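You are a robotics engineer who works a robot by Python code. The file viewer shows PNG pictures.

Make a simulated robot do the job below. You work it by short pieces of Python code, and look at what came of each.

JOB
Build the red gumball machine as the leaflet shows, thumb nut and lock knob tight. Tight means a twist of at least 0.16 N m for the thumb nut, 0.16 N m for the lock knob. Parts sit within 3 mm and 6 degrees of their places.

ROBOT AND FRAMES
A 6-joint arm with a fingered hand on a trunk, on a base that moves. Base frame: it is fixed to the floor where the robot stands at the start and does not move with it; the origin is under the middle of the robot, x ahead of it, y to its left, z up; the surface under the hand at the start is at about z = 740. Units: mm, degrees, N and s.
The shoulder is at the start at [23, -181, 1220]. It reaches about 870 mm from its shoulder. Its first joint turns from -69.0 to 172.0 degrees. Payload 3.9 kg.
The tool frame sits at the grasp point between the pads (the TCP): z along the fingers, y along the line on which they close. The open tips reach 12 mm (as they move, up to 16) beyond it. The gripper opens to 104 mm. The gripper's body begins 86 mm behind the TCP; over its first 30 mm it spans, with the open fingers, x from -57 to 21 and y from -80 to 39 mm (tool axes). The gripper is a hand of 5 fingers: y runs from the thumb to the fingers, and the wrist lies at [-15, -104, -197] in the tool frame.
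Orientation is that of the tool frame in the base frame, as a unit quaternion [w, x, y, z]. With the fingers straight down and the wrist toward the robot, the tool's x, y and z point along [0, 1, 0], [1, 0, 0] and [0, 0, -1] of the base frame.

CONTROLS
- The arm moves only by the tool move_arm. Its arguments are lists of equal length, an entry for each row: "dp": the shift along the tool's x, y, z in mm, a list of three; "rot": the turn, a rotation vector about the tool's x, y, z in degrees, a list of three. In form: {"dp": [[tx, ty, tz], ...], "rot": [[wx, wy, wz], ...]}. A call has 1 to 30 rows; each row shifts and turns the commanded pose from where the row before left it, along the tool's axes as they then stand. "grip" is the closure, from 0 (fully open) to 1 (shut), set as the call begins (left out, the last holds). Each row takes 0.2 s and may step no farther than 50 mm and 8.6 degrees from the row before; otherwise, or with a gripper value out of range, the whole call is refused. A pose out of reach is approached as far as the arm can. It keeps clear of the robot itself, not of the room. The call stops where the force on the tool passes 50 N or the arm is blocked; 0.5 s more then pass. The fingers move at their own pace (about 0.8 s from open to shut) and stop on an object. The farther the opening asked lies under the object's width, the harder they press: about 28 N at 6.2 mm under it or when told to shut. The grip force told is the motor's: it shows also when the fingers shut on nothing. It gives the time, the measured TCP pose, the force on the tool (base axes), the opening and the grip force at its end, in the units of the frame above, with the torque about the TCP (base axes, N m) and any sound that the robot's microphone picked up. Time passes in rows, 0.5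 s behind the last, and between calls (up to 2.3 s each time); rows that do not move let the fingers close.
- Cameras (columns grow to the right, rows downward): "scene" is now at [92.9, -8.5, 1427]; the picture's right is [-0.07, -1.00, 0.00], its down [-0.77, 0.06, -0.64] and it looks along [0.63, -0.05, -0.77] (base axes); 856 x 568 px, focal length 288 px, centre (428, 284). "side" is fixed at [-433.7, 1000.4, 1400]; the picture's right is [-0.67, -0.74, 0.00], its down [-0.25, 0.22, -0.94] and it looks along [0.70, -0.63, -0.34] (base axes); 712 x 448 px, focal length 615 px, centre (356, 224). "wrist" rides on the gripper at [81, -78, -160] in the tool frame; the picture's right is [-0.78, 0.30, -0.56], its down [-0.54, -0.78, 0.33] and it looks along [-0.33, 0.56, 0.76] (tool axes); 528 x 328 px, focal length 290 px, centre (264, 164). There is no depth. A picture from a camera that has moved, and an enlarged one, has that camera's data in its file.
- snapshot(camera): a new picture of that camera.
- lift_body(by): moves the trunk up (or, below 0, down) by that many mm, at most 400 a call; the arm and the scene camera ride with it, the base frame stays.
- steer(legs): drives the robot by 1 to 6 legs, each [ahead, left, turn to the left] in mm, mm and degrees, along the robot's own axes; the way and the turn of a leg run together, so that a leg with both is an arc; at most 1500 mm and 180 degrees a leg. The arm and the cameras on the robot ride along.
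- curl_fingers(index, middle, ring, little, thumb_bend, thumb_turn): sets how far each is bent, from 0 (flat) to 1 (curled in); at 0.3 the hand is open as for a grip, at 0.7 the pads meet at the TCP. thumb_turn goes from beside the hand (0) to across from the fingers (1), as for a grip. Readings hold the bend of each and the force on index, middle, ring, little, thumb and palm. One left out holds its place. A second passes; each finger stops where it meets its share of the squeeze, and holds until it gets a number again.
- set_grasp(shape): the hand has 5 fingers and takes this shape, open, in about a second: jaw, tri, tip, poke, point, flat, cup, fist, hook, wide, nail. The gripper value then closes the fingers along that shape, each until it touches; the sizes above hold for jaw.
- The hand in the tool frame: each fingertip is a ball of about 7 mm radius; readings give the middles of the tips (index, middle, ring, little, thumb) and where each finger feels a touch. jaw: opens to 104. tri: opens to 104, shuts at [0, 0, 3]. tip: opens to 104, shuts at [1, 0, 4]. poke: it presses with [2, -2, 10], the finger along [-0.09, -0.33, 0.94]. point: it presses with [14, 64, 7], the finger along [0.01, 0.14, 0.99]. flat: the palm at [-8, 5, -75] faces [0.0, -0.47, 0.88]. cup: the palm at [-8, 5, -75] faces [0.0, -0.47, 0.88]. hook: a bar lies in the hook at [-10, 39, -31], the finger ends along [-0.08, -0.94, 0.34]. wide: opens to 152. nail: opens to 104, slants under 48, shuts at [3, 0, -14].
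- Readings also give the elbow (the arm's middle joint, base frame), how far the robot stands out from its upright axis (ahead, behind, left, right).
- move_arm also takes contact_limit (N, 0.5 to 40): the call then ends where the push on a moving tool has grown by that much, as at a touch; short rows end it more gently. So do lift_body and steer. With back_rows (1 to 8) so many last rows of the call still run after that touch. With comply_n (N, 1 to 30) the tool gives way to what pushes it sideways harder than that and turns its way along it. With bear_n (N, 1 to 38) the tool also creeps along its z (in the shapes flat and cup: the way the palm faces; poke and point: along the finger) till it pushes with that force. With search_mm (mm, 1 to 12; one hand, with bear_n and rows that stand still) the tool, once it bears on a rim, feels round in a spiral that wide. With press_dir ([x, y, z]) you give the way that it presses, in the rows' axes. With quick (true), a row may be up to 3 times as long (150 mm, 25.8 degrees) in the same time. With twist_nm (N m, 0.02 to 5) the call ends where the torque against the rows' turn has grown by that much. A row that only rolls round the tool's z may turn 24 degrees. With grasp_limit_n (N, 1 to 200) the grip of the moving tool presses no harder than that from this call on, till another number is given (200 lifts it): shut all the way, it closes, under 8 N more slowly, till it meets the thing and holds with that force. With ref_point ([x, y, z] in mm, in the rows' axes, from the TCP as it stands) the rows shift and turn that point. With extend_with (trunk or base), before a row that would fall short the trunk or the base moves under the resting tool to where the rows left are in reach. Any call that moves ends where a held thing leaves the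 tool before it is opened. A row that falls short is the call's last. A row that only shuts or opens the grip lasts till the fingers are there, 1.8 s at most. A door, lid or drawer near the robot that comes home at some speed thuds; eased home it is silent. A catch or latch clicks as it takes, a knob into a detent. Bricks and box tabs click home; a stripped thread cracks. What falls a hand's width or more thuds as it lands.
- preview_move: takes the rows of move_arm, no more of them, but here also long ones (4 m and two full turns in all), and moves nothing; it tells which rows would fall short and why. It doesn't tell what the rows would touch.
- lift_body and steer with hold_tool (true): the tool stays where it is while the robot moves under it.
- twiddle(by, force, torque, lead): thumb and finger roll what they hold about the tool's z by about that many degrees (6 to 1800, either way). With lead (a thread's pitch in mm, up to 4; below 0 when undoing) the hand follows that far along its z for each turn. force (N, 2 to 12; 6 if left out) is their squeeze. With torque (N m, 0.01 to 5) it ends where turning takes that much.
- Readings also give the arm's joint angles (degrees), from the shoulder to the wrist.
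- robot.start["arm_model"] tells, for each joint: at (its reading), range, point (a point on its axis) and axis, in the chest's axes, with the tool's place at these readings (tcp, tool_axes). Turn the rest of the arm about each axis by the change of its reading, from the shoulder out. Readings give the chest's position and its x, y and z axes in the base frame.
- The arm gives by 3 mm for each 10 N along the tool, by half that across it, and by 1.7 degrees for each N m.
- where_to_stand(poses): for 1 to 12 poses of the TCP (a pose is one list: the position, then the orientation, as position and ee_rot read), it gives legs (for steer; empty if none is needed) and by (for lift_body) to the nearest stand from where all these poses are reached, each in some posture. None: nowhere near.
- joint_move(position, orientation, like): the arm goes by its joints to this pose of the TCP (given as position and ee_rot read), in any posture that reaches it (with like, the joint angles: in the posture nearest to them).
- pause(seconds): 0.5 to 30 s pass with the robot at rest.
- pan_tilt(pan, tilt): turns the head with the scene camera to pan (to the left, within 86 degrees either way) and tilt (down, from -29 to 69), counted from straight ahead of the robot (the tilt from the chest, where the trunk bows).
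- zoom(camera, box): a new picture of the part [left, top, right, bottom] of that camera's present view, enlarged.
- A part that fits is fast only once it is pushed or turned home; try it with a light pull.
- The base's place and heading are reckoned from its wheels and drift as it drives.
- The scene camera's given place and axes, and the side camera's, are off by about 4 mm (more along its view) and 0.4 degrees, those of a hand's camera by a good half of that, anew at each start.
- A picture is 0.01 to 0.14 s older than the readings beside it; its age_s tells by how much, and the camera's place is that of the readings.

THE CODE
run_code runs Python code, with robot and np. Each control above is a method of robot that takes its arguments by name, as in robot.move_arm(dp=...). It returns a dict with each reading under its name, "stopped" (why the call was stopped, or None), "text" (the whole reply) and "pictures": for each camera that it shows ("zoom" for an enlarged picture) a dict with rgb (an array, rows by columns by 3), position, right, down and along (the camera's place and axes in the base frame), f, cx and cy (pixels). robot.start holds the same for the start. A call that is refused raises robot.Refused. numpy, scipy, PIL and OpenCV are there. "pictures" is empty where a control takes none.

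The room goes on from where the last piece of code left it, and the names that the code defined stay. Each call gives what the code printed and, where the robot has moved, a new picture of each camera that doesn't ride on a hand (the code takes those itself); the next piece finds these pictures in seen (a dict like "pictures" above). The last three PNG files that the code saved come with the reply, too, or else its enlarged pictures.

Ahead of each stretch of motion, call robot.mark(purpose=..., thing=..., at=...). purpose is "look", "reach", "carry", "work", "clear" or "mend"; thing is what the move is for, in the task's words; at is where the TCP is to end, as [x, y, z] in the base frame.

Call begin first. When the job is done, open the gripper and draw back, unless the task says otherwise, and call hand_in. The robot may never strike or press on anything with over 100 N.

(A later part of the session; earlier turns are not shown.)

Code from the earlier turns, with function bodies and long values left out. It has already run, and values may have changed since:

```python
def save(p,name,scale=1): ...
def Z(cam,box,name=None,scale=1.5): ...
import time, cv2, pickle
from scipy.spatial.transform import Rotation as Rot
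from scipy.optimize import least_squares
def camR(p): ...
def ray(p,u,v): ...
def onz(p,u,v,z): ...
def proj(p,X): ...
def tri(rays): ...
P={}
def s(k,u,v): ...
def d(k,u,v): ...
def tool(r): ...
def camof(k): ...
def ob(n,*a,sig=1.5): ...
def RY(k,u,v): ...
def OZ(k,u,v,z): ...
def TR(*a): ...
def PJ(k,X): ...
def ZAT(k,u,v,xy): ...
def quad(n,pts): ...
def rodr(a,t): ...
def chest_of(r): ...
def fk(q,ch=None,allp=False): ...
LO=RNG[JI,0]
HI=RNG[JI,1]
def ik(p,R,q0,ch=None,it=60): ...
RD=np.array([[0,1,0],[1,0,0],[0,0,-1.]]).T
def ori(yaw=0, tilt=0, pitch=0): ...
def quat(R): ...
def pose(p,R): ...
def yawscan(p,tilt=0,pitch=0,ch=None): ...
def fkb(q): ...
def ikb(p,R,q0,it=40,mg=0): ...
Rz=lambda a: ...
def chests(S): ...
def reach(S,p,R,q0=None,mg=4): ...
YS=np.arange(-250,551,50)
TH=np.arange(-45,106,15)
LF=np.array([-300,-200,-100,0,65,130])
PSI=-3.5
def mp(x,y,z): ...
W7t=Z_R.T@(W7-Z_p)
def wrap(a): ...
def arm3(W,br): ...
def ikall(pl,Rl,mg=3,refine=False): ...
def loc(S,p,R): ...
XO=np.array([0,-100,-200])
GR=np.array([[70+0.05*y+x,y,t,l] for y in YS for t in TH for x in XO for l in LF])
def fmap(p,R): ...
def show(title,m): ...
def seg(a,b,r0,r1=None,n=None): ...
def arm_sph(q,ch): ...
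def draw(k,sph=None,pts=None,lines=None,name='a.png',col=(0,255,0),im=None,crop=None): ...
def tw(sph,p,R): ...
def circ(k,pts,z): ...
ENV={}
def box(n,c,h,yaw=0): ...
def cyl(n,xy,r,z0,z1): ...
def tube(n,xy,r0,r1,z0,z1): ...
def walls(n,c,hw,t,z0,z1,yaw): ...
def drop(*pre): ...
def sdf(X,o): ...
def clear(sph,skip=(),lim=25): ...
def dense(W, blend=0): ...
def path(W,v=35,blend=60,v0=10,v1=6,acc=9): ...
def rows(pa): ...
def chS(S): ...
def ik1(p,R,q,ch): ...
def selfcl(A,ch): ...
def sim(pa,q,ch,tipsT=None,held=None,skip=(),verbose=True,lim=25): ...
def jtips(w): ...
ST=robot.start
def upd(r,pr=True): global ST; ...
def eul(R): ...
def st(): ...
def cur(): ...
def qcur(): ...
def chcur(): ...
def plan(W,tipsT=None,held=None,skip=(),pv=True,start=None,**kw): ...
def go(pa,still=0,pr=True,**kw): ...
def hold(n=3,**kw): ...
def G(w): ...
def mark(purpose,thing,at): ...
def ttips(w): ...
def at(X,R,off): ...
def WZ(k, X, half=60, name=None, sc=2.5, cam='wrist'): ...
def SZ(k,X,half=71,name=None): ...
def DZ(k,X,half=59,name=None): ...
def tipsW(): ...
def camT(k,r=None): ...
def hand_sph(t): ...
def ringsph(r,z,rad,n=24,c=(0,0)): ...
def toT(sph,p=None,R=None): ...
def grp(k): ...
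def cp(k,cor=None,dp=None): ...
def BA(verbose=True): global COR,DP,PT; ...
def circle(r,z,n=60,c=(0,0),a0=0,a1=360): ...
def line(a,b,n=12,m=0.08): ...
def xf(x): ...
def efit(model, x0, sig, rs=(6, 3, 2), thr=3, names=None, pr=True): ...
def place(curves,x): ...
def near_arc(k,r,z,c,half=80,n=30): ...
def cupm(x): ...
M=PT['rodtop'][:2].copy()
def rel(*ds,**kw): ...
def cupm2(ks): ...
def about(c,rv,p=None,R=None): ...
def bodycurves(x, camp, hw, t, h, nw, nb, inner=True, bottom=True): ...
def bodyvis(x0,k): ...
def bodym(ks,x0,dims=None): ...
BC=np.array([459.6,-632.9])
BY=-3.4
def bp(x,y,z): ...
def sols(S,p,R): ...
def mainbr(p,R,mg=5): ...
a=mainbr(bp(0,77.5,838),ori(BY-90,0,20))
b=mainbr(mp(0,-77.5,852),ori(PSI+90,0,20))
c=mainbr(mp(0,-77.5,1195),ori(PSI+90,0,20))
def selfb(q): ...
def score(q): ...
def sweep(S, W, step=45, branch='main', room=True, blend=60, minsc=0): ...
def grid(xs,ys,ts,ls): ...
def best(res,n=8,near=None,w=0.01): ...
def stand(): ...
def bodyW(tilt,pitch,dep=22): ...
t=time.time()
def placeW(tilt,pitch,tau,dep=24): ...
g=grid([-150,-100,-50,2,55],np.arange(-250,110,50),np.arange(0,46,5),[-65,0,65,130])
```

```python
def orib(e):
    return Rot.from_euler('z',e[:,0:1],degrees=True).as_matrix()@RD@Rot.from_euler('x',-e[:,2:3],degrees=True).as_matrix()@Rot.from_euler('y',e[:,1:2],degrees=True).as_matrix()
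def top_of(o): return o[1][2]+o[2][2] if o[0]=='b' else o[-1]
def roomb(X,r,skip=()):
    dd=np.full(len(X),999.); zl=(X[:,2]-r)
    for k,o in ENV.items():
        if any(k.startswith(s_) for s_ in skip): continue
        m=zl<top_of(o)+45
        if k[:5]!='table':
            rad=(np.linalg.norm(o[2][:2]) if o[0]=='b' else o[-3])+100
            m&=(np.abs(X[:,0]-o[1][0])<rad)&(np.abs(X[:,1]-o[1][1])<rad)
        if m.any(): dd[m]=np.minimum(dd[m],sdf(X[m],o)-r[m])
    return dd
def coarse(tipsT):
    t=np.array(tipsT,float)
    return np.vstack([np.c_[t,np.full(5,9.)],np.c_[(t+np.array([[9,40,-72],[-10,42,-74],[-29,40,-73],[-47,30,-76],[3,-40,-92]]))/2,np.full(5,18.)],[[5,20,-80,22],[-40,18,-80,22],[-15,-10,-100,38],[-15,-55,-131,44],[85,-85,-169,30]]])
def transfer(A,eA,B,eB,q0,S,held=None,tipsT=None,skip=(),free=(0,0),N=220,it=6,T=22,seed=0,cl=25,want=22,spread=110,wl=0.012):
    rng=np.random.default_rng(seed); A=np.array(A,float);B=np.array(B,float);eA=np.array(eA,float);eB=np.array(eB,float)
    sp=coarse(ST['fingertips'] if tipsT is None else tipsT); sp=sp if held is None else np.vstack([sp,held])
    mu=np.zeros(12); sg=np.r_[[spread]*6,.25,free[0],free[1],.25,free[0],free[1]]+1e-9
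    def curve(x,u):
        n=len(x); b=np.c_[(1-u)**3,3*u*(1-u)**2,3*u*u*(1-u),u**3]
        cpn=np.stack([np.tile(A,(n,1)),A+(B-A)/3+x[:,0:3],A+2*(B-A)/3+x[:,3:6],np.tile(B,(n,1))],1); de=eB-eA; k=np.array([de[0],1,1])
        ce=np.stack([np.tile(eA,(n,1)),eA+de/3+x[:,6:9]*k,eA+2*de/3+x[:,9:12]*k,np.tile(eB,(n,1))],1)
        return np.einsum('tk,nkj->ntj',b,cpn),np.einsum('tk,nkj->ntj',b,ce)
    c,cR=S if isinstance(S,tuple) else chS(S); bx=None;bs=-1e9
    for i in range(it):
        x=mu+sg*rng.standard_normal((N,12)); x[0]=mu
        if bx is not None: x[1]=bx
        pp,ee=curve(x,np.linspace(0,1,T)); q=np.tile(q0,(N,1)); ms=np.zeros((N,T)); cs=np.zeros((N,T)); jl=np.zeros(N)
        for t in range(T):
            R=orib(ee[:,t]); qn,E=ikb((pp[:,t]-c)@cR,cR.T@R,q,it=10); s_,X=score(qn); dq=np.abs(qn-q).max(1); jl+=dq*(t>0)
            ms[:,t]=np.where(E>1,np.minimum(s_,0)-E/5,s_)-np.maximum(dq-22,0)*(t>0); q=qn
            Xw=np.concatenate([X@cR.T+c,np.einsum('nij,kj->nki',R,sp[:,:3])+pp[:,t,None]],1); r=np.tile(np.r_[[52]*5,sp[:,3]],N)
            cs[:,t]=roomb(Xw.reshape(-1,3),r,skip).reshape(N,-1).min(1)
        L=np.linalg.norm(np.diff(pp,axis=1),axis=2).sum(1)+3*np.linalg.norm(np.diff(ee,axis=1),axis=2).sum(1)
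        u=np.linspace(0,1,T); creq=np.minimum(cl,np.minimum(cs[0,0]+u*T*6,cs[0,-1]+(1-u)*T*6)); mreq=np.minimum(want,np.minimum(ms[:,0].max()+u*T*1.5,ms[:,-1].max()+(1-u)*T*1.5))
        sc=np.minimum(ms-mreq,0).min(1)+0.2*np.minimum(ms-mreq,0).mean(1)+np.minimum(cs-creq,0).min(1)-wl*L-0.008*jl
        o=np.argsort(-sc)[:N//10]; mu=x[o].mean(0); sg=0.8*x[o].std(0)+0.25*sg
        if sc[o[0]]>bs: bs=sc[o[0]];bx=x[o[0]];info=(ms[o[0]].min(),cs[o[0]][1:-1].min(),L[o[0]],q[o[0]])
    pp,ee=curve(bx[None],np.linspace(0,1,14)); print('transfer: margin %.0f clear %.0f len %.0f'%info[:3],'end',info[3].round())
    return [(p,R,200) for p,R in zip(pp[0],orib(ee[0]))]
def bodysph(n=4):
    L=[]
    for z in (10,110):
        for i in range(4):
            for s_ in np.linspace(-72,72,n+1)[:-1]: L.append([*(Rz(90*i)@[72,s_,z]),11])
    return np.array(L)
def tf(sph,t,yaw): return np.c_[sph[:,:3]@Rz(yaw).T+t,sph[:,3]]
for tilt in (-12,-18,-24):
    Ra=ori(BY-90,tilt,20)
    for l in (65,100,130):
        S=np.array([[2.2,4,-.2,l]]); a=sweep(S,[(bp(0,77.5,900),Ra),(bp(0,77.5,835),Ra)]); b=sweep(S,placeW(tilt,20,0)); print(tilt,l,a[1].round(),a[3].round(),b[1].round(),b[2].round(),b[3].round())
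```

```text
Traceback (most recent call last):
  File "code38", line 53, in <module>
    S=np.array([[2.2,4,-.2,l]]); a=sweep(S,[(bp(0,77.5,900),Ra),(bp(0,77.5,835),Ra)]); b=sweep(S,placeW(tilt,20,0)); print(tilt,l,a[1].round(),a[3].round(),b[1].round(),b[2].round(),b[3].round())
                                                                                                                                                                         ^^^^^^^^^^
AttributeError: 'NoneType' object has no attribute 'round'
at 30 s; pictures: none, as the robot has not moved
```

```python
def fs(res): return 'none' if not len(res[0]) else '%.0f %s %s'%(res[1][0],res[2][0].round(),res[3][0].round())
for tilt in (-12,-18,-24):
    Ra=ori(BY-90,tilt,20)
    for l in (30,65,100,130):
        S=np.array([[2.2,4,-.2,l]]); print(tilt,l,fs(sweep(S,[(bp(0,77.5,900),Ra),(bp(0,77.5,835),Ra)])),'|',fs(sweep(S,placeW(tilt,20,0))))
```

```text
-12 30 19 [ 35.  21.  60. -41. -96.  76.] [ 34.  19.  49. -42. -88.  84.] | none
-12 65 21 [ 34.  20.  55. -41. -92.  80.] [ 36.  18.  41. -44. -83.  90.] | none
-12 100 16 [ 34.  19.  48. -42. -87.  85.] [ 39.  17.  28. -46. -77.  97.] | none
-12 130 none | 2 [  52.   54.   66.  104. -113.  -78.] [  41.   30.   33.   81.  -92. -120.]
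-18 30 18 [ 39.  20.  52. -44. -97.  74.] [ 40.  18.  39. -45. -89.  83.] | 1 [  62.   57.   70.  107. -114.  -70.] [ 23.  42.  74.  97. -86. -98.]
-18 65 15 [ 39.  19.  46. -44. -93.  79.] [ 43.  17.  27. -46. -83.  90.] | 5 [  55.   58.   71.  109. -110.  -74.] [  24.   38.   67.   94.  -86. -104.]
-18 100 none | 9 [  49.   59.   72.  110. -106.  -78.] [  27.   35.   58.   91.  -87. -111.]
-18 130 none | 11 [  45.   59.   72.  111. -104.  -81.] [  31.   33.   47.   88.  -87. -118.]
-24 30 12 [ 45.  19.  42. -46. -98.  73.] [ 48.  17.  24. -48. -88.  85.] | 11 [  54.   62.   76.  113. -104.  -73.] [  17.   44.   79.  101.  -78. -101.]
-24 65 none | 15 [  47.   64.   77.  115. -100.  -78.] [  19.   41.   72.   99.  -79. -107.]
-24 100 none | 19 [ 41.  65.  78. 117. -96. -82.] [  21.   37.   64.   96.  -80. -113.]
-24 130 none | 22 [ 37.  65.  78. 117. -93. -85.] [  25.   34.   55.   94.  -81. -120.]
at 30 s; pictures: none, as the robot has not moved
```

```python
TB,PB=-20,18; Ra=ori(BY-90,TB,PB); PJW=np.array([0,-0.5,3.5])
p,R=cur(); mark('clear','coin cup',[495,-370,890])
hold(1,grip=G(46),grasp_limit_n=200)
pa=plan([(p+[0,-28,22],R),(np.array([497,-400,915.]),ori(-25,10,5))],pv=False,blend=25)
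go(pa)
mark('reach','red body',at(bp(0,77.5,835),Ra,PJW))
upd(robot.set_grasp(shape='jaw'))
pa=plan([(at(bp(0,80,925),Ra,PJW),Ra),(at(bp(0,77.5,885),Ra,PJW),Ra)],tipsT=jtips(70),blend=35)
```

```text
t 31.5 p [ 493.5 -270.3  807.2] ytp [-5.1 24.2  1.5] F [-0.1, 0.1, 0.2] M [-0.02, 0.0, 0.02] w 46.6 ff [0.0, 0.0, 0.0, 0.0, 0.0, 0.1]  {'mean force': [0.37, -0.07, 0.82], "joints allow a turn about the tool's z of": [100.0, -110.0]}
rows 8 err 0.0 dq 6 |q6| 64 self 61 marg [ 71.  48.  30. 121.  40. 129.] end [  9.  41. 114.  25. -75.  43.] {'arm': {}, 'hand': {'rod': 11.1, 'cuphub': 10.5, 'cuprim': 15.4}}
t 33.6 p [ 496.1 -401.7  915. ] ytp [-25.1   9.9   4.8] F [0.2, -0.3, 0.8] M [-0.03, 0.03, 0.02] w 46.6 ff [0.0, 0.0, 0.1, 0.0, 0.1, 0.0]  {"joints allow a turn about the tool's z of": [70.0, -120.0]}
t 34.5 p [ 496.2 -401.4  914.7] ytp [-25.    9.8   4.6] F [-0.1, 0.1, -0.2] M [-0.02, 0.01, 0.05] w 93.5 ff [0.0, 0.1, 0.1, 0.0, 0.1, 0.0]  
rows 17 err 0.0 dq 7 |q6| 76 self 74 marg [ 75.  43.  30. 121.  12. 102.] end [  42.   20.   52.  -42. -100.   70.] {'arm': {'rod': 6.4}, 'hand': {'rod': 16.2}}
preview: every row is in reach
fingertips at the last pose, as now bent (base frame): [[467.0, -612.0, 902.0], [451.0, -610.0, 906.0], [436.0, -607.0, 914.0], [429.0, -595.0, 934.0], [469.0, -498.0, 868.0]]
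at 35 s; pictures: scene, side
```

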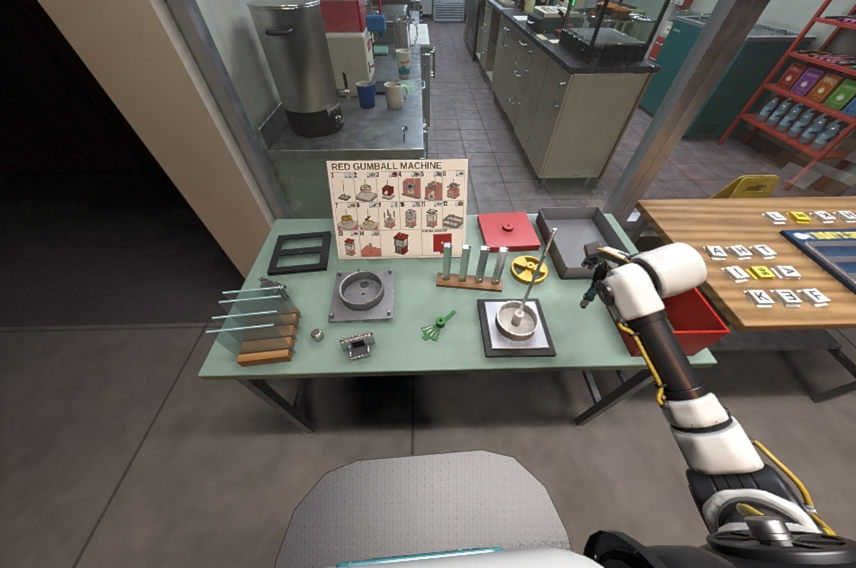

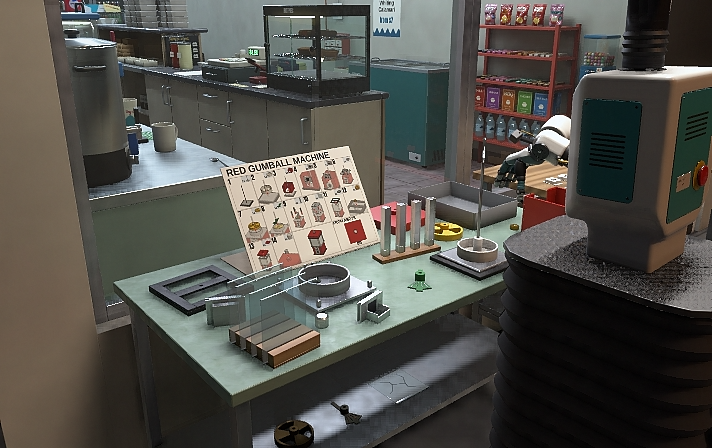

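```python
def ecur():
    e=eul(cur()[1]); return e
pre=at(bp(0,77.5,895),Ra,PJW); pk=at(bp(0,77.5,835),Ra,PJW)
W=transfer(cur()[0],ecur(),pre,[BY-90,TB,PB],qcur(),chcur(),tipsT=jtips(70),free=(8,8),cl=30,spread=60)
pa=plan(W[1:-1]+[(pre,Ra,20),(pk,Ra)],tipsT=jtips(50),pv=False,v=32)
o=sim(pa,qcur(),chcur(),jtips(50),lim=60,verbose=False); print(o['arm'],o['hand'])
print(np.c_[pa[0],[eul(R) for R in pa[1]]].round())
```

```text
transfer: margin 14 clear 33 len 388 end [  42.   21.   53.  -43. -101.   69.]
rows 19 err 0.0 dq 8 |q6| 76 self 84 marg [ 75.  42.  30. 121.  15.  95.] end [ 42.  19.  43. -43. -94.  77.] {'arm': {}, 'hand': {'body1': 16.6}}
{'rod': 34.2} {'rod': 41.2, 'body0': 47.9, 'body1': 16.6, 'body2': 35.0}
[[ 496. -401.  915.  -25.   10.    5.]
 [ 495. -409.  916.  -27.    9.    5.]
 [ 493. -420.  917.  -30.    7.    6.]
 [ 489. -439.  917.  -35.    5.    7.]
 [ 486. -461.  916.  -39.    4.    8.]
 [ 482. -485.  914.  -44.    2.   10.]
 [ 479. -505.  910.  -49.    1.   11.]
 [ 476. -520.  907.  -54.   -1.   12.]
 [ 474. -531.  904.  -58.   -2.   13.]
 [ 472. -538.  902.  -63.   -4.   13.]
 [ 471. -544.  901.  -67.   -6.   14.]
 [ 470. -548.  899.  -71.   -8.   15.]
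 [ 469. -551.  899.  -76.  -11.   15.]
 [ 468. -553.  898.  -80.  -13.   16.]
 [ 467. -554.  898.  -84.  -15.   17.]
 [ 466. -555.  898.  -88.  -17.   17.]
 [ 466. -555.  895.  -92.  -20.   18.]
 [ 465. -555.  867.  -93.  -20.   18.]
 [ 465. -555.  848.  -93.  -20.   18.]
 [ 465. -555.  838.  -93.  -20.   18.]]
at 35 s; pictures: none, as the robot has not moved
```

```python
pa_pick=pa; q_pk=o['q']
HB=toT(tf(bodysph(),[*BC,740.4],BY),pk,Ra); Rb=ori(PSI+90,TB,PB)
ch130=(chcur()[0]+[0,0,130],chcur()[1])
sv={k:ENV[k] for k in ENV if k.startswith('body')}; drop('body')
hov=at(mp(0,-77.5,1084+14+95),Rb,PJW)
Wb=transfer(pk+[0,0,130],[BY-90,TB,PB],hov,[PSI+90,TB,PB],q_pk,ch130,held=HB,tipsT=jtips(5),free=(6,6),cl=20,spread=120,it=8)
pb=path(Wb+[(at(mp(0,-77.5,754+95),Rb,PJW),Rb)],v=30); o=sim(pb,q_pk,ch130,jtips(5),HB,skip=('base',))
print(np.c_[pb[0],[eul(R) for R in pb[1]],o['Q']].round()[::3]); ENV.update(sv)
```

```text
transfer: margin 21 clear 21 len 890 end [ 34.  60.  96. 112. -88. -69.]
rows 49 err 0.0 dq 8 |q6| 55 self 75 marg [81. 42. 23. 53. 21. 56.] end [  26.   34.   55.   89.  -84. -116.] {'arm': {}, 'hand': {}, 'held': {'table': 13.4, 'rod': 20.1, 'cuprim': 7.0}}
[[ 465. -555.  968.  -93.  -20.   18.   42.   19.   43.  -43.  -94.   77.]
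 [ 470. -551.  980.  -83.  -20.   16.   35.   20.   58.  -38.  -92.   66.]
 [ 478. -541. 1002.  -68.  -19.   13.   29.   23.   74.  -31.  -89.   53.]
 [ 487. -523. 1030.  -53.  -18.   11.   25.   25.   87.  -23.  -88.   40.]
 [ 495. -500. 1062.  -38.  -18.   10.   22.   28.   97.  -13.  -87.   28.]
 [ 503. -474. 1097.  -24.  -18.   10.   21.   32.  107.   -1.  -87.   19.]
 [ 510. -446. 1130.   -9.  -18.   11.   21.   38.  114.   13.  -86.   12.]
 [ 514. -420. 1158.    6.  -18.   12.   19.   47.  119.   29.  -81.    8.]
 [ 515. -397. 1181.   21.  -18.   13.   17.   58.  121.   47.  -71.    2.]
 [ 513. -378. 1197.   36.  -19.   14.   15.   69.  120.   67.  -58.   -9.]
 [ 508. -363. 1205.   51.  -19.   15.   18.   73.  116.   88.  -56.  -30.]
 [ 501. -354. 1206.   66.  -19.   17.   24.   69.  108.  103.  -66.  -50.]
 [ 491. -349. 1196.   81.  -20.   18.   31.   63.   99.  111.  -82.  -65.]
 [ 487. -348. 1115.   86.  -20.   18.   25.   57.   94.  109.  -83.  -78.]
 [ 487. -348. 1026.   86.  -20.   18.   20.   50.   88.  103.  -82.  -88.]
 [ 487. -348.  938.   86.  -20.   18.   20.   42.   76.   96.  -83. -100.]
 [ 487. -348.  863.   86.  -20.   18.   25.   35.   59.   90.  -84. -113.]]
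at 35 s; pictures: none, as the robot has not moved
```

```python
go(pa_pick,grip=G(50))
print(ST['fingertips'])
hold(1,grip=1.0); print(ST['fingertips'],ST['finger_force'])
WZ('w8',bp(0,77.5,850),140,'a.png')
```

```text
t 39.0 p [ 466.5 -554.6  836. ] ytp [-93.4 -19.8  18.2] F [-0.6, -0.9, 0.7] M [0.01, 0.01, -0.01] w 49.6 ff [0.1, 0.0, 0.0, 0.2, 0.1, 0.0]  {"joints allow a turn about the tool's z of": [20.0, -140.0]}
[[5.3, 31.5, 3.5], [-10.9, 31.1, 3.7], [-27.7, 33.5, 0.0], [-42.9, 34.4, -11.4], [0.0, -32.1, 3.8]]
t 41.6 p [ 466.2 -555.4  839.2] ytp [-93.  -20.3  18. ] F [-1.4, -0.5, 2.9] M [0.15, 0.33, 0.18] w 0.0 ff [12.4, 7.7, 3.7, 8.2, 25.4, 0.0]  {'mean force': [0.17, -0.28, 0.8], 'touch': [[7.1, 1.1, 2.3], [-11.1, 3.1, 3.3], [-27.1, 5.5, -0.7], [-44.3, 8.3, -5.1], [1.3, -3.4, 3.8]], "joints allow a turn about the tool's z of": [20.0, -140.0]}
[[7.0, 5.2, 4.7], [-11.7, 7.8, 4.6], [-26.6, 10.3, -0.1], [-42.4, 7.7, -11.4], [0.3, -9.1, 3.2]] 28.3
at 42 s; pictures: scene, side, a.png
```

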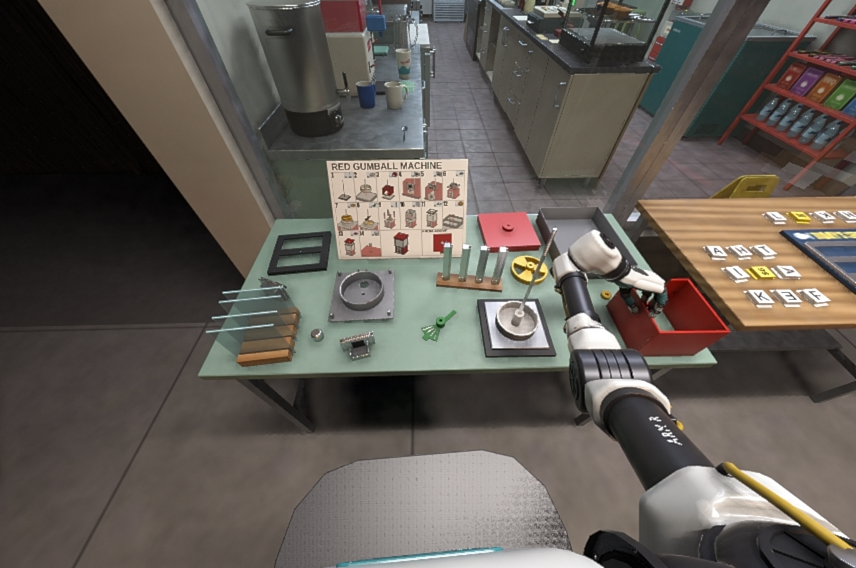

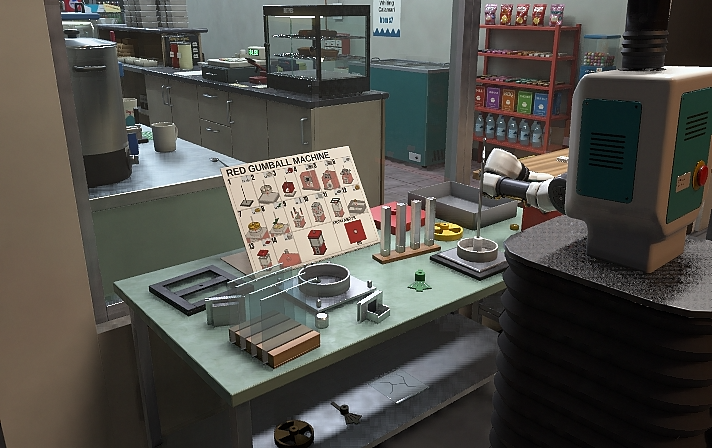

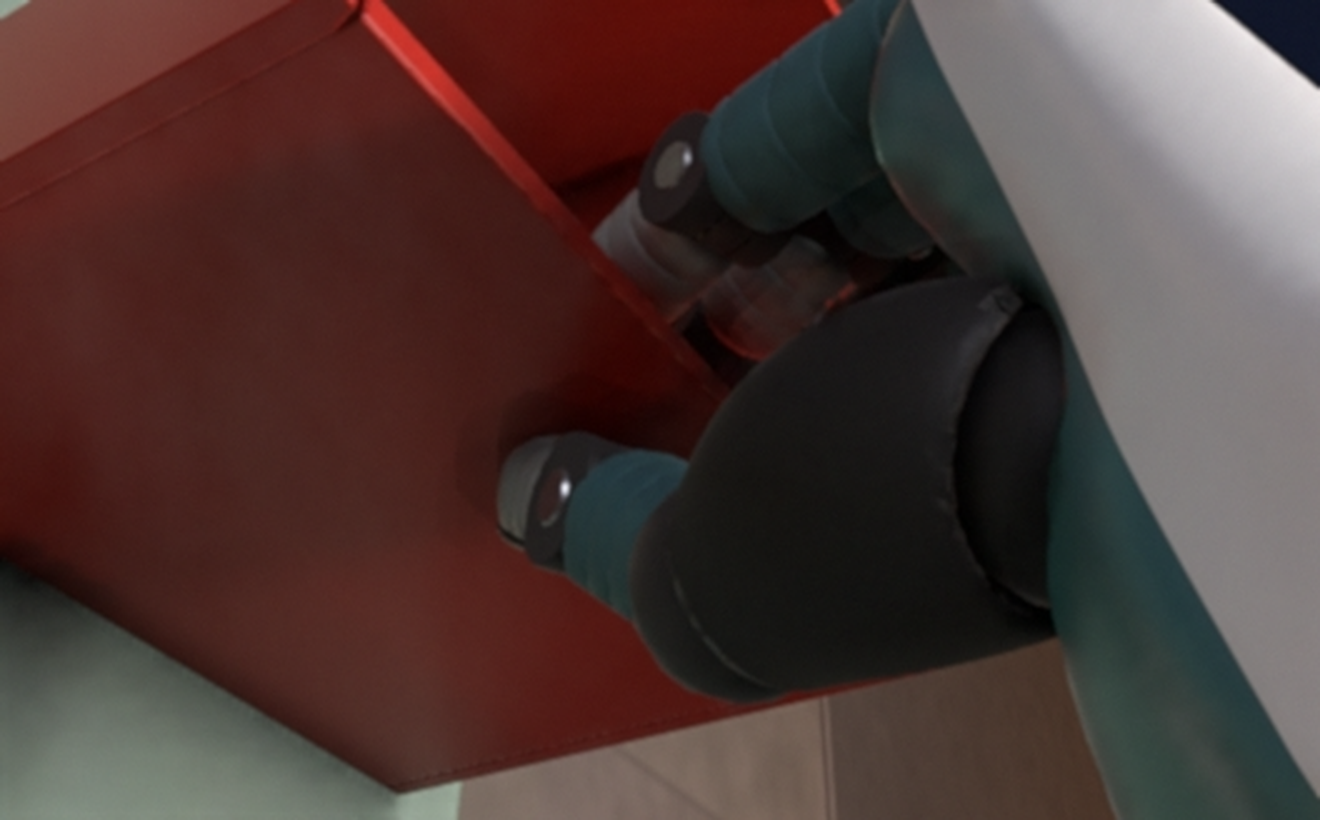

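```python
mark('carry','red body',at(mp(0,-77.5,849),Rb,PJW)); drop('body')
upd(robot.lift_body(by=40)); print(ST['chest position'],ST['chest axes'],ST['joint angles'],ST['fingertips'],ST['trunk travel left (down, up)'])
SZ('s9',[461,-633,850],85); WZ('w9',bp(0,77.5,890),264)
BD=[80,4.8,119.4,35.1,18]
x0=[*BC,780,0,0,BY]
xb=efit(bodym(['s9'],x0,BD),x0,[10,10,10,8,8,8],rs=(25,15,8,5,3,2),names={'s9':'a.png'})
```

```text
t 42.7 p [ 467.8 -554.6  875.7] ytp [-93.4 -19.7  17.1] F [0.4, -0.2, -7.7] M [0.54, -0.13, -0.01] w 0.0 ff [17.8, 9.7, 6.8, 3.8, 32.4, 0.0]  {'touch': [[10.2, 13.0, -21.5], [-12.1, 2.7, 3.0], [-27.9, 7.2, -0.6], [-39.8, 7.9, -5.2], [0.8, -4.6, 5.0]]}
[-21.9, -1.9, 1262.3] [[0.9997, 0.0001, -0.0257], [0.0, 1.0, 0.0024], [0.0257, -0.0024, 0.9997]] [41.7, 18.5, 0.0, 41.3, -42.4, -93.1, 77.7] [[7.0, 5.2, 4.7], [-11.5, 6.7, 4.8], [-27.8, 12.2, 0.6], [-41.1, 4.9, -12.6], [0.3, -9.1, 3.2]] [-365.0, 92.0]
fit [ 446.87 -602.62  804.35    2.02   -2.87    1.  ] sd [0.4  0.68 0.56 0.08 0.09 0.1 ] n 48 inl 0.65
at 43 s; pictures: scene, side, a.png
```

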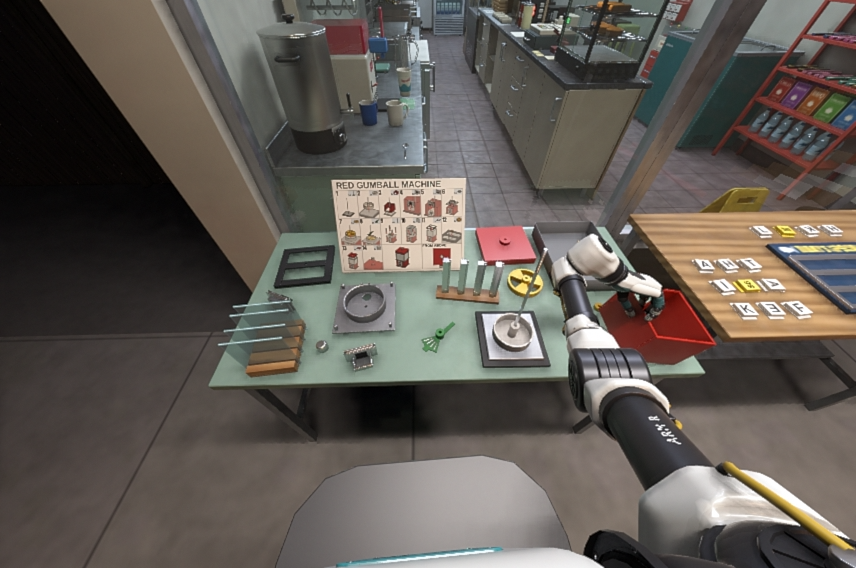

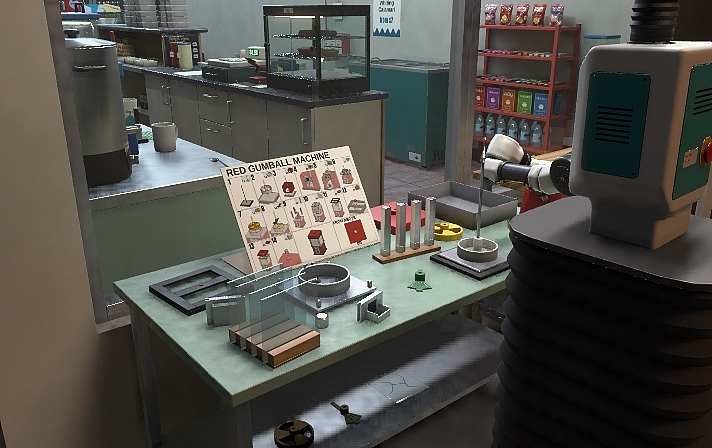

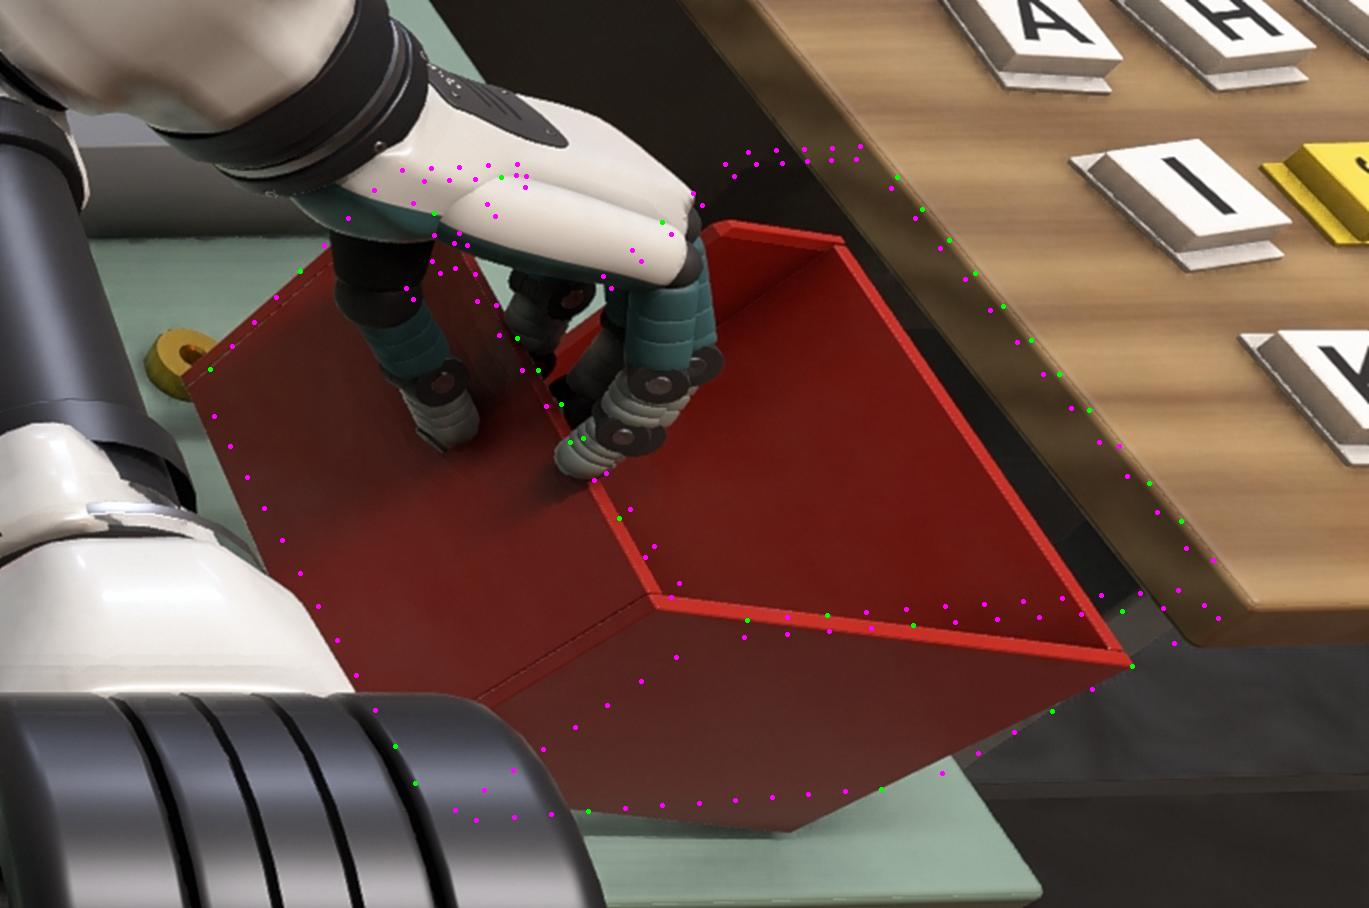

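```python
def pnp(obs,x0,sig=None):
    def res(x):
        t,R=xf(x); r=[(PJ(k,R@np.array(X,float)+t)[0]-uv) for k,X,uv in obs]
        if sig is not None: r.append(2*(x-np.array(x0))/np.array(sig))
        return np.concatenate(r)
    so=least_squares(res,np.array(x0,float)); print('pnp',so.x,'res',np.abs(so.fun).max().round(1)); return so.x
x0=pnp([('s9',(-80,80,119.4),(657,610)),('s9',(-80,-80,119.4),(1133,666)),('s9',(80,-80,119.4),(843,238)),('s9',(-80,-80,0),(789,832)),('s9',(80,80,0),(184,380))],[*BC,780,0,0,BY])
xb=efit(bodym(['s9'],x0,BD),x0,[3,3,3,2,2,2],rs=(5,3,2),names={'s9':'a.png'})
t,R=xf(xb); print((np.array([[80,80,0],[80,-80,0],[-80,-80,0],[-80,80,0]])@R.T+t))
save(P['w9'],'b.png',2)
```

```text
pnp [ 465.9  -616.43  759.12   10.96   -2.9    -4.95] res 3.3
fit [ 463.98 -612.51  762.78   11.05   -2.76   -4.81] sd [0.22 0.41 0.41 0.06 0.05 0.07] n 118 inl 0.82
[[ 549.97 -541.25  780.9 ]
 [ 537.3  -697.67  749.72]
 [ 377.99 -683.77  744.66]
 [ 390.65 -527.35  775.84]]
at 43 s; pictures: a.png, b.png
```

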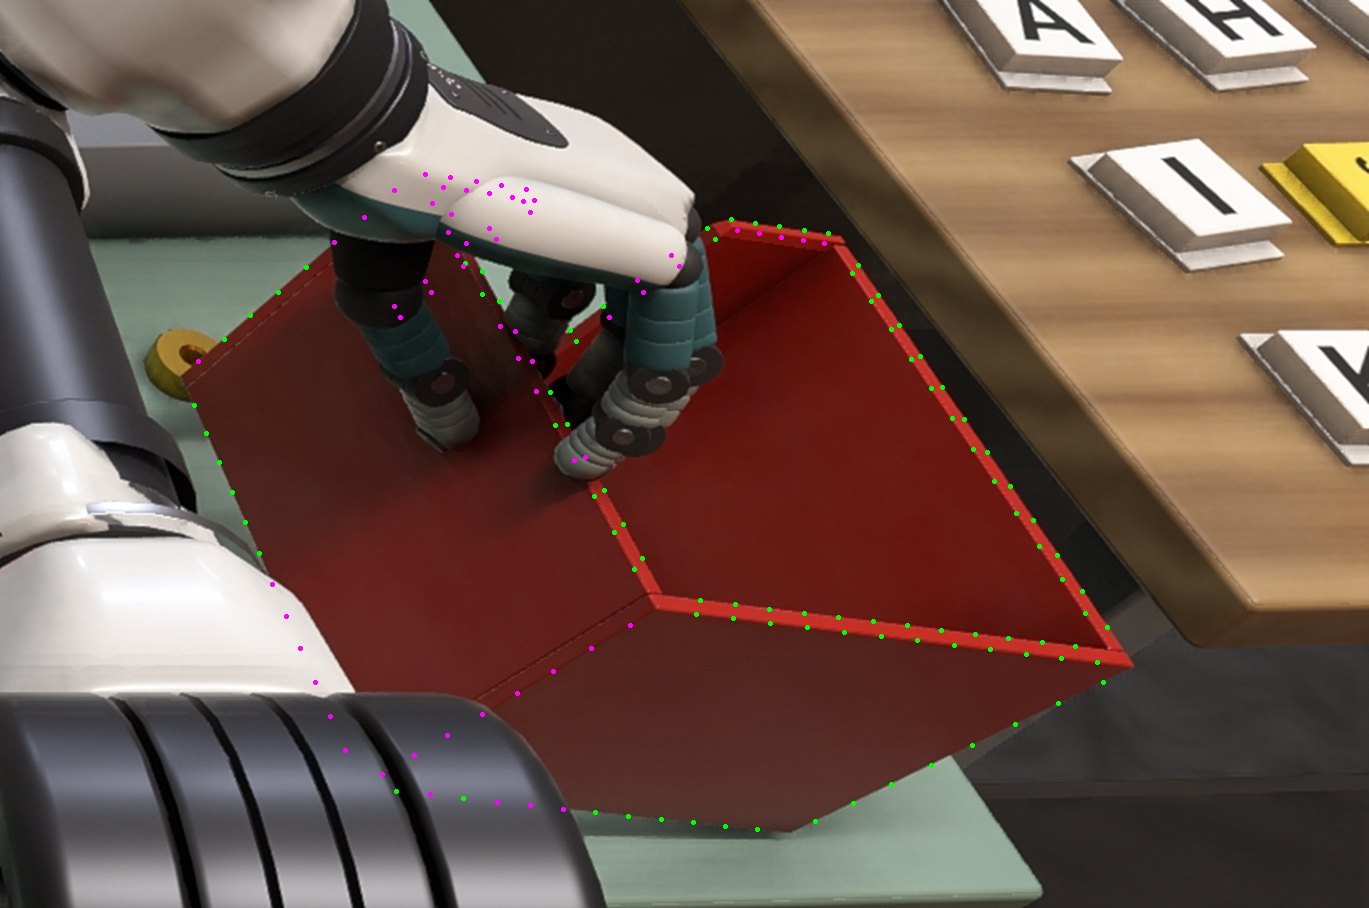

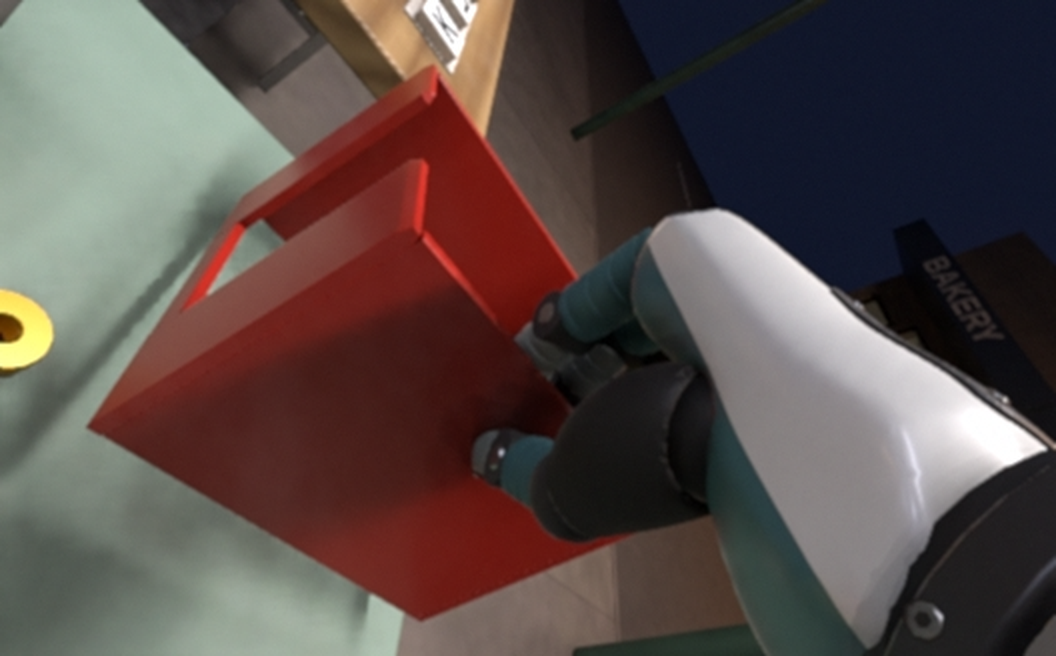

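```python
p,R=cur(); tb_,Rbody=xf(xb)
p1,R1=about(p+R@W7t,[-11.3,2.8,0])
print(p1,eul(R1))
pa=plan([(p1,R1)],pv=False,v=10,v0=4,v1=4)
go(pa,still=3); print(ST['fingertips'])
def follow(x,pa_,pb_):
    # carry a part's pose x along with the tool from pose pa_ to pose pb_
    t,R=xf(x); Q=pb_[1]@pa_[1].T; t2=pb_[0]+Q@(t-pa_[0]); return unxf(t2,Q@R)
def unxf(t,R):
    z=R[:,2]; ax=np.cross([0,0,1],z); n=np.linalg.norm(ax); rv=ax/max(n,1e-12)*np.arctan2(n,z[2]); R2=Rot.from_rotvec(rv).as_matrix().T@R
    return np.r_[t,np.degrees(rv[:2]),np.degrees(np.arctan2(R2[1,0],R2[0,0]))]
x0=follow(xb,(p,R),cur()); print(x0)
SZ('s10',x0[:3]+[0,0,60],95); WZ('w10',x0[:3],264)
xb=efit(bodym(['s10','w10'],x0,BD),x0,[3,3,3,2,2,2],rs=(10,6,3,2),names={'s10':'a.png','w10':'b.png'}); pose_b=cur()
```

```text
[ 461.23 -581.1   911.66] [-92.44 -22.06  28.48]
rows 8 err 0.0 dq 1 |q6| 92 self 99 marg [108.  42.  37. 111.  22.  93.] end [ 42.  20.  39. -53. -92.  79.] {'arm': {}, 'hand': {}}
t 45.8 p [ 459.  -580.3  913.3] ytp [-92.4 -22.3  29.4] F [-0.3, -0.1, -8.5] M [0.64, -0.13, 0.01] w 0.0 ff [18.5, 8.6, 7.2, 0.0, 34.7, 0.0]  {'mean force': [0.2, -0.05, -8.99], 'touch': [[7.9, 13.0, -20.4], [-11.1, 2.7, 1.7], [-29.5, 6.8, -1.5], None, [1.8, -6.0, 5.1]], "joints allow a turn about the tool's z of": [10.0, -150.0]}
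[[6.7, 4.6, 3.6], [-10.6, 6.9, 3.8], [-28.2, 9.8, 1.0], [-43.5, 4.0, -12.9], [1.1, -10.3, 3.3]]
[ 449.51 -660.74  815.52   -1.16    0.26   -4.88]
fit [ 450.35 -658.74  813.64   -0.08   -0.94   -6.6 ] sd [0.07 0.1  0.08 0.04 0.04 0.04] n 246 inl 0.81
at 46 s; pictures: scene, side, a.png, b.png
```

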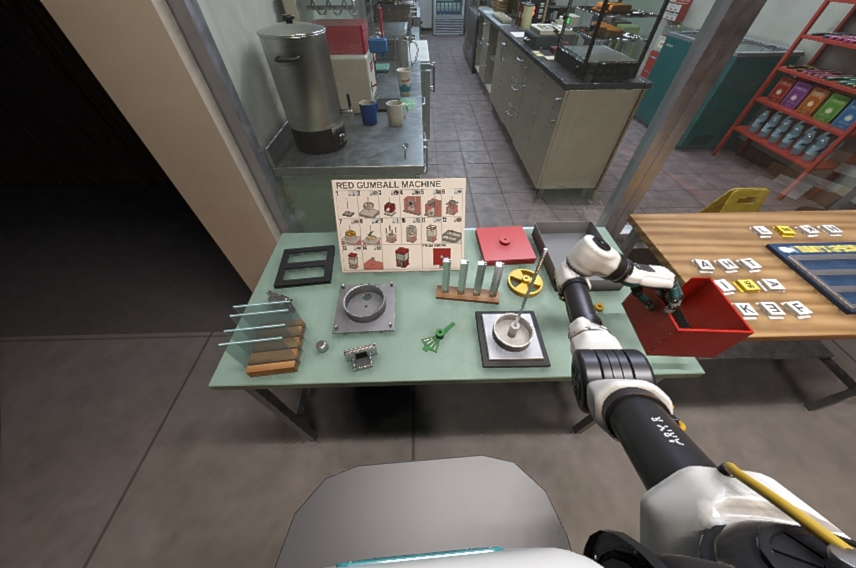

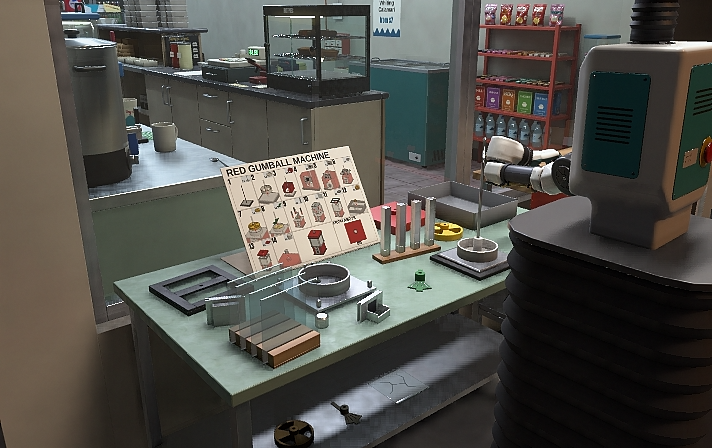

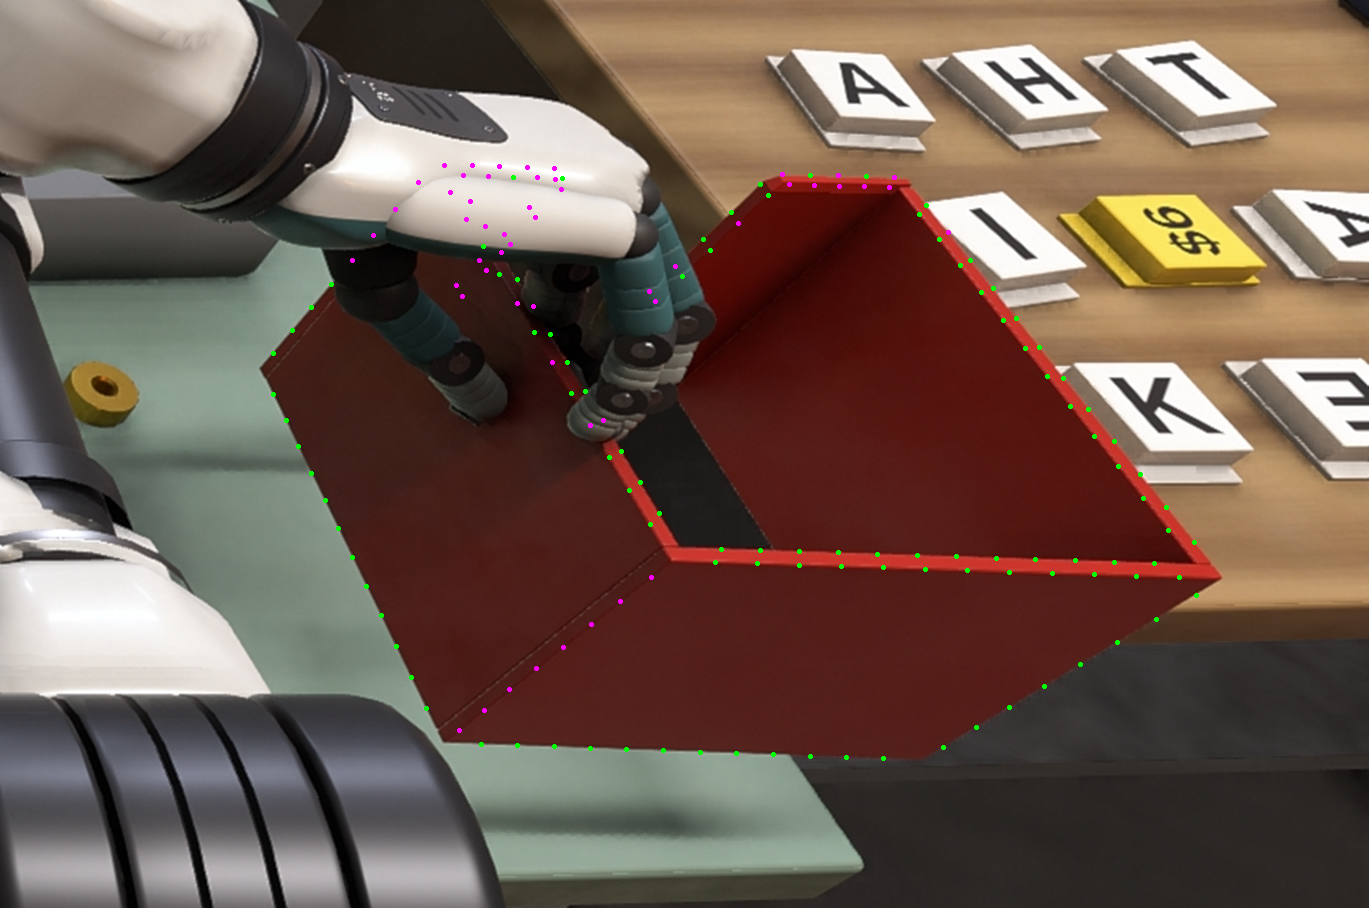

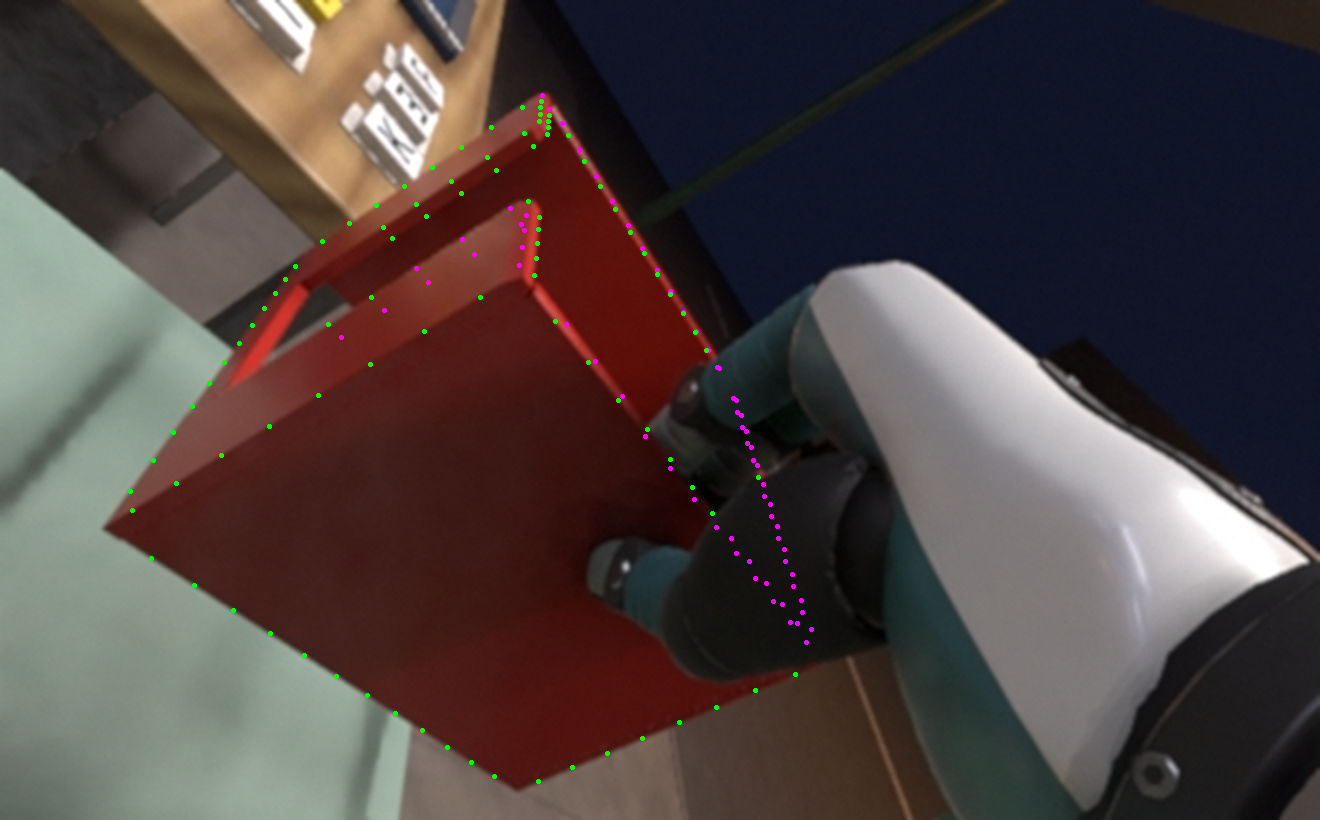

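```python
LT=[(0,-16.9,1224.0,-2.74),(40,-21.9,1262.3,-1.47)]
def trunk(l):
    a=np.array(sorted(LT)); o=[]
    for k in (1,2,3):
        v=np.interp(l,a[:,0],a[:,k]); v=v+np.minimum(l-a[0,0],0)*(a[1,k]-a[0,k])/(a[1,0]-a[0,0])+np.maximum(l-a[-1,0],0)*(a[-1,k]-a[-2,k])/(a[-1,0]-a[-2,0]); o.append(v)
    return o
def chests(S):
    S=np.atleast_2d(S); R=Rot.from_euler('z',S[:,2:3]+0.2,degrees=True).as_matrix(); x,z,pt=trunk(S[:,3])
    return np.einsum('nij,nj->ni',R,np.c_[x-2.2,np.full(len(S),-6.3),z])+np.c_[S[:,0],S[:,1],np.zeros(len(S))],R@Rot.from_euler('y',pt[:,None],degrees=True).as_matrix()
def stand():
    x,y,t=ST['robot x, y, heading']; return np.array([x,y,t,132-ST['trunk travel left (down, up)'][1]])
def inhand(x,pr):
    t,R=xf(x); return pr[1].T@(t-pr[0]),pr[1].T@R
def toolfor(ih,t,yaw,rx=0,ry=0):
    Rp_=xf([0,0,0,rx,ry,yaw])[1]; R=Rp_@ih[1].T; return np.array(t,float)-R@ih[0],R
IH=inhand(xb,pose_b); HB=np.c_[bodysph()[:,:3]@IH[1].T+IH[0],bodysph()[:,3]]
A=toolfor(IH,[*M,1084+18],PSI+180); B=toolfor(IH,[*M,754],PSI+180); print(A[0],eul(A[1]),B[0])
for l in (40,70,100,130): print(l,fs(sweep(np.array([[2.2,4,-.2,l]]),[A,B])),'hi',sols([2.2,4,-.2,l],*A).tolist(),'lo',sols([2.2,4,-.2,l],*B).tolist())
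```

```text
[ 486.93 -349.06 1201.62] [ 91.22 -23.35  29.35] [ 486.93 -349.06  853.62]
40 22 [ 43.  59.  87. 122. -93. -67.] [  24.   40.   58.  105.  -91. -112.] hi [[43.0, 59.0, 87.0, 122.0, -93.0, -67.0], [46.0, 50.0, 63.0, -70.0, 103.0, 93.0], [-35.0, 134.0, 68.0, -148.0, -82.0, -127.0], [-34.0, 119.0, 80.0, 19.0, 74.0, 45.0]] lo [[24.0, 40.0, 58.0, 105.0, -91.0, -112.0], [29.0, 36.0, 29.0, -81.0, 96.0, 43.0]]
70 22 [ 40.  59.  87. 122. -92. -70.] [  30.   37.   48.  101.  -93. -118.] hi [[40.0, 59.0, 87.0, 122.0, -92.0, -70.0], [43.0, 50.0, 63.0, -70.0, 101.0, 90.0], [-38.0, 134.0, 68.0, -146.0, -82.0, -131.0], [-37.0, 119.0, 80.0, 21.0, 73.0, 41.0]] lo [[30.0, 37.0, 48.0, 101.0, -93.0, -118.0]]
100 10 [ 38.  58.  86. 121. -91. -74.] [  44.   33.   22.   91.  -96. -133.] hi [[38.0, 58.0, 86.0, 121.0, -91.0, -74.0], [41.0, 49.0, 62.0, -70.0, 100.0, 87.0], [-42.0, 135.0, 66.0, -144.0, -82.0, -134.0], [-40.0, 120.0, 80.0, 24.0, 73.0, 37.0]] lo []
130 none hi [[37.0, 56.0, 85.0, 120.0, -90.0, -77.0], [40.0, 48.0, 61.0, -71.0, 99.0, 83.0], [-46.0, 135.0, 65.0, -141.0, -82.0, -138.0], [-44.0, 121.0, 79.0, 27.0, 73.0, 32.0]] lo []
at 46 s; pictures: none, as the robot has not moved
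```

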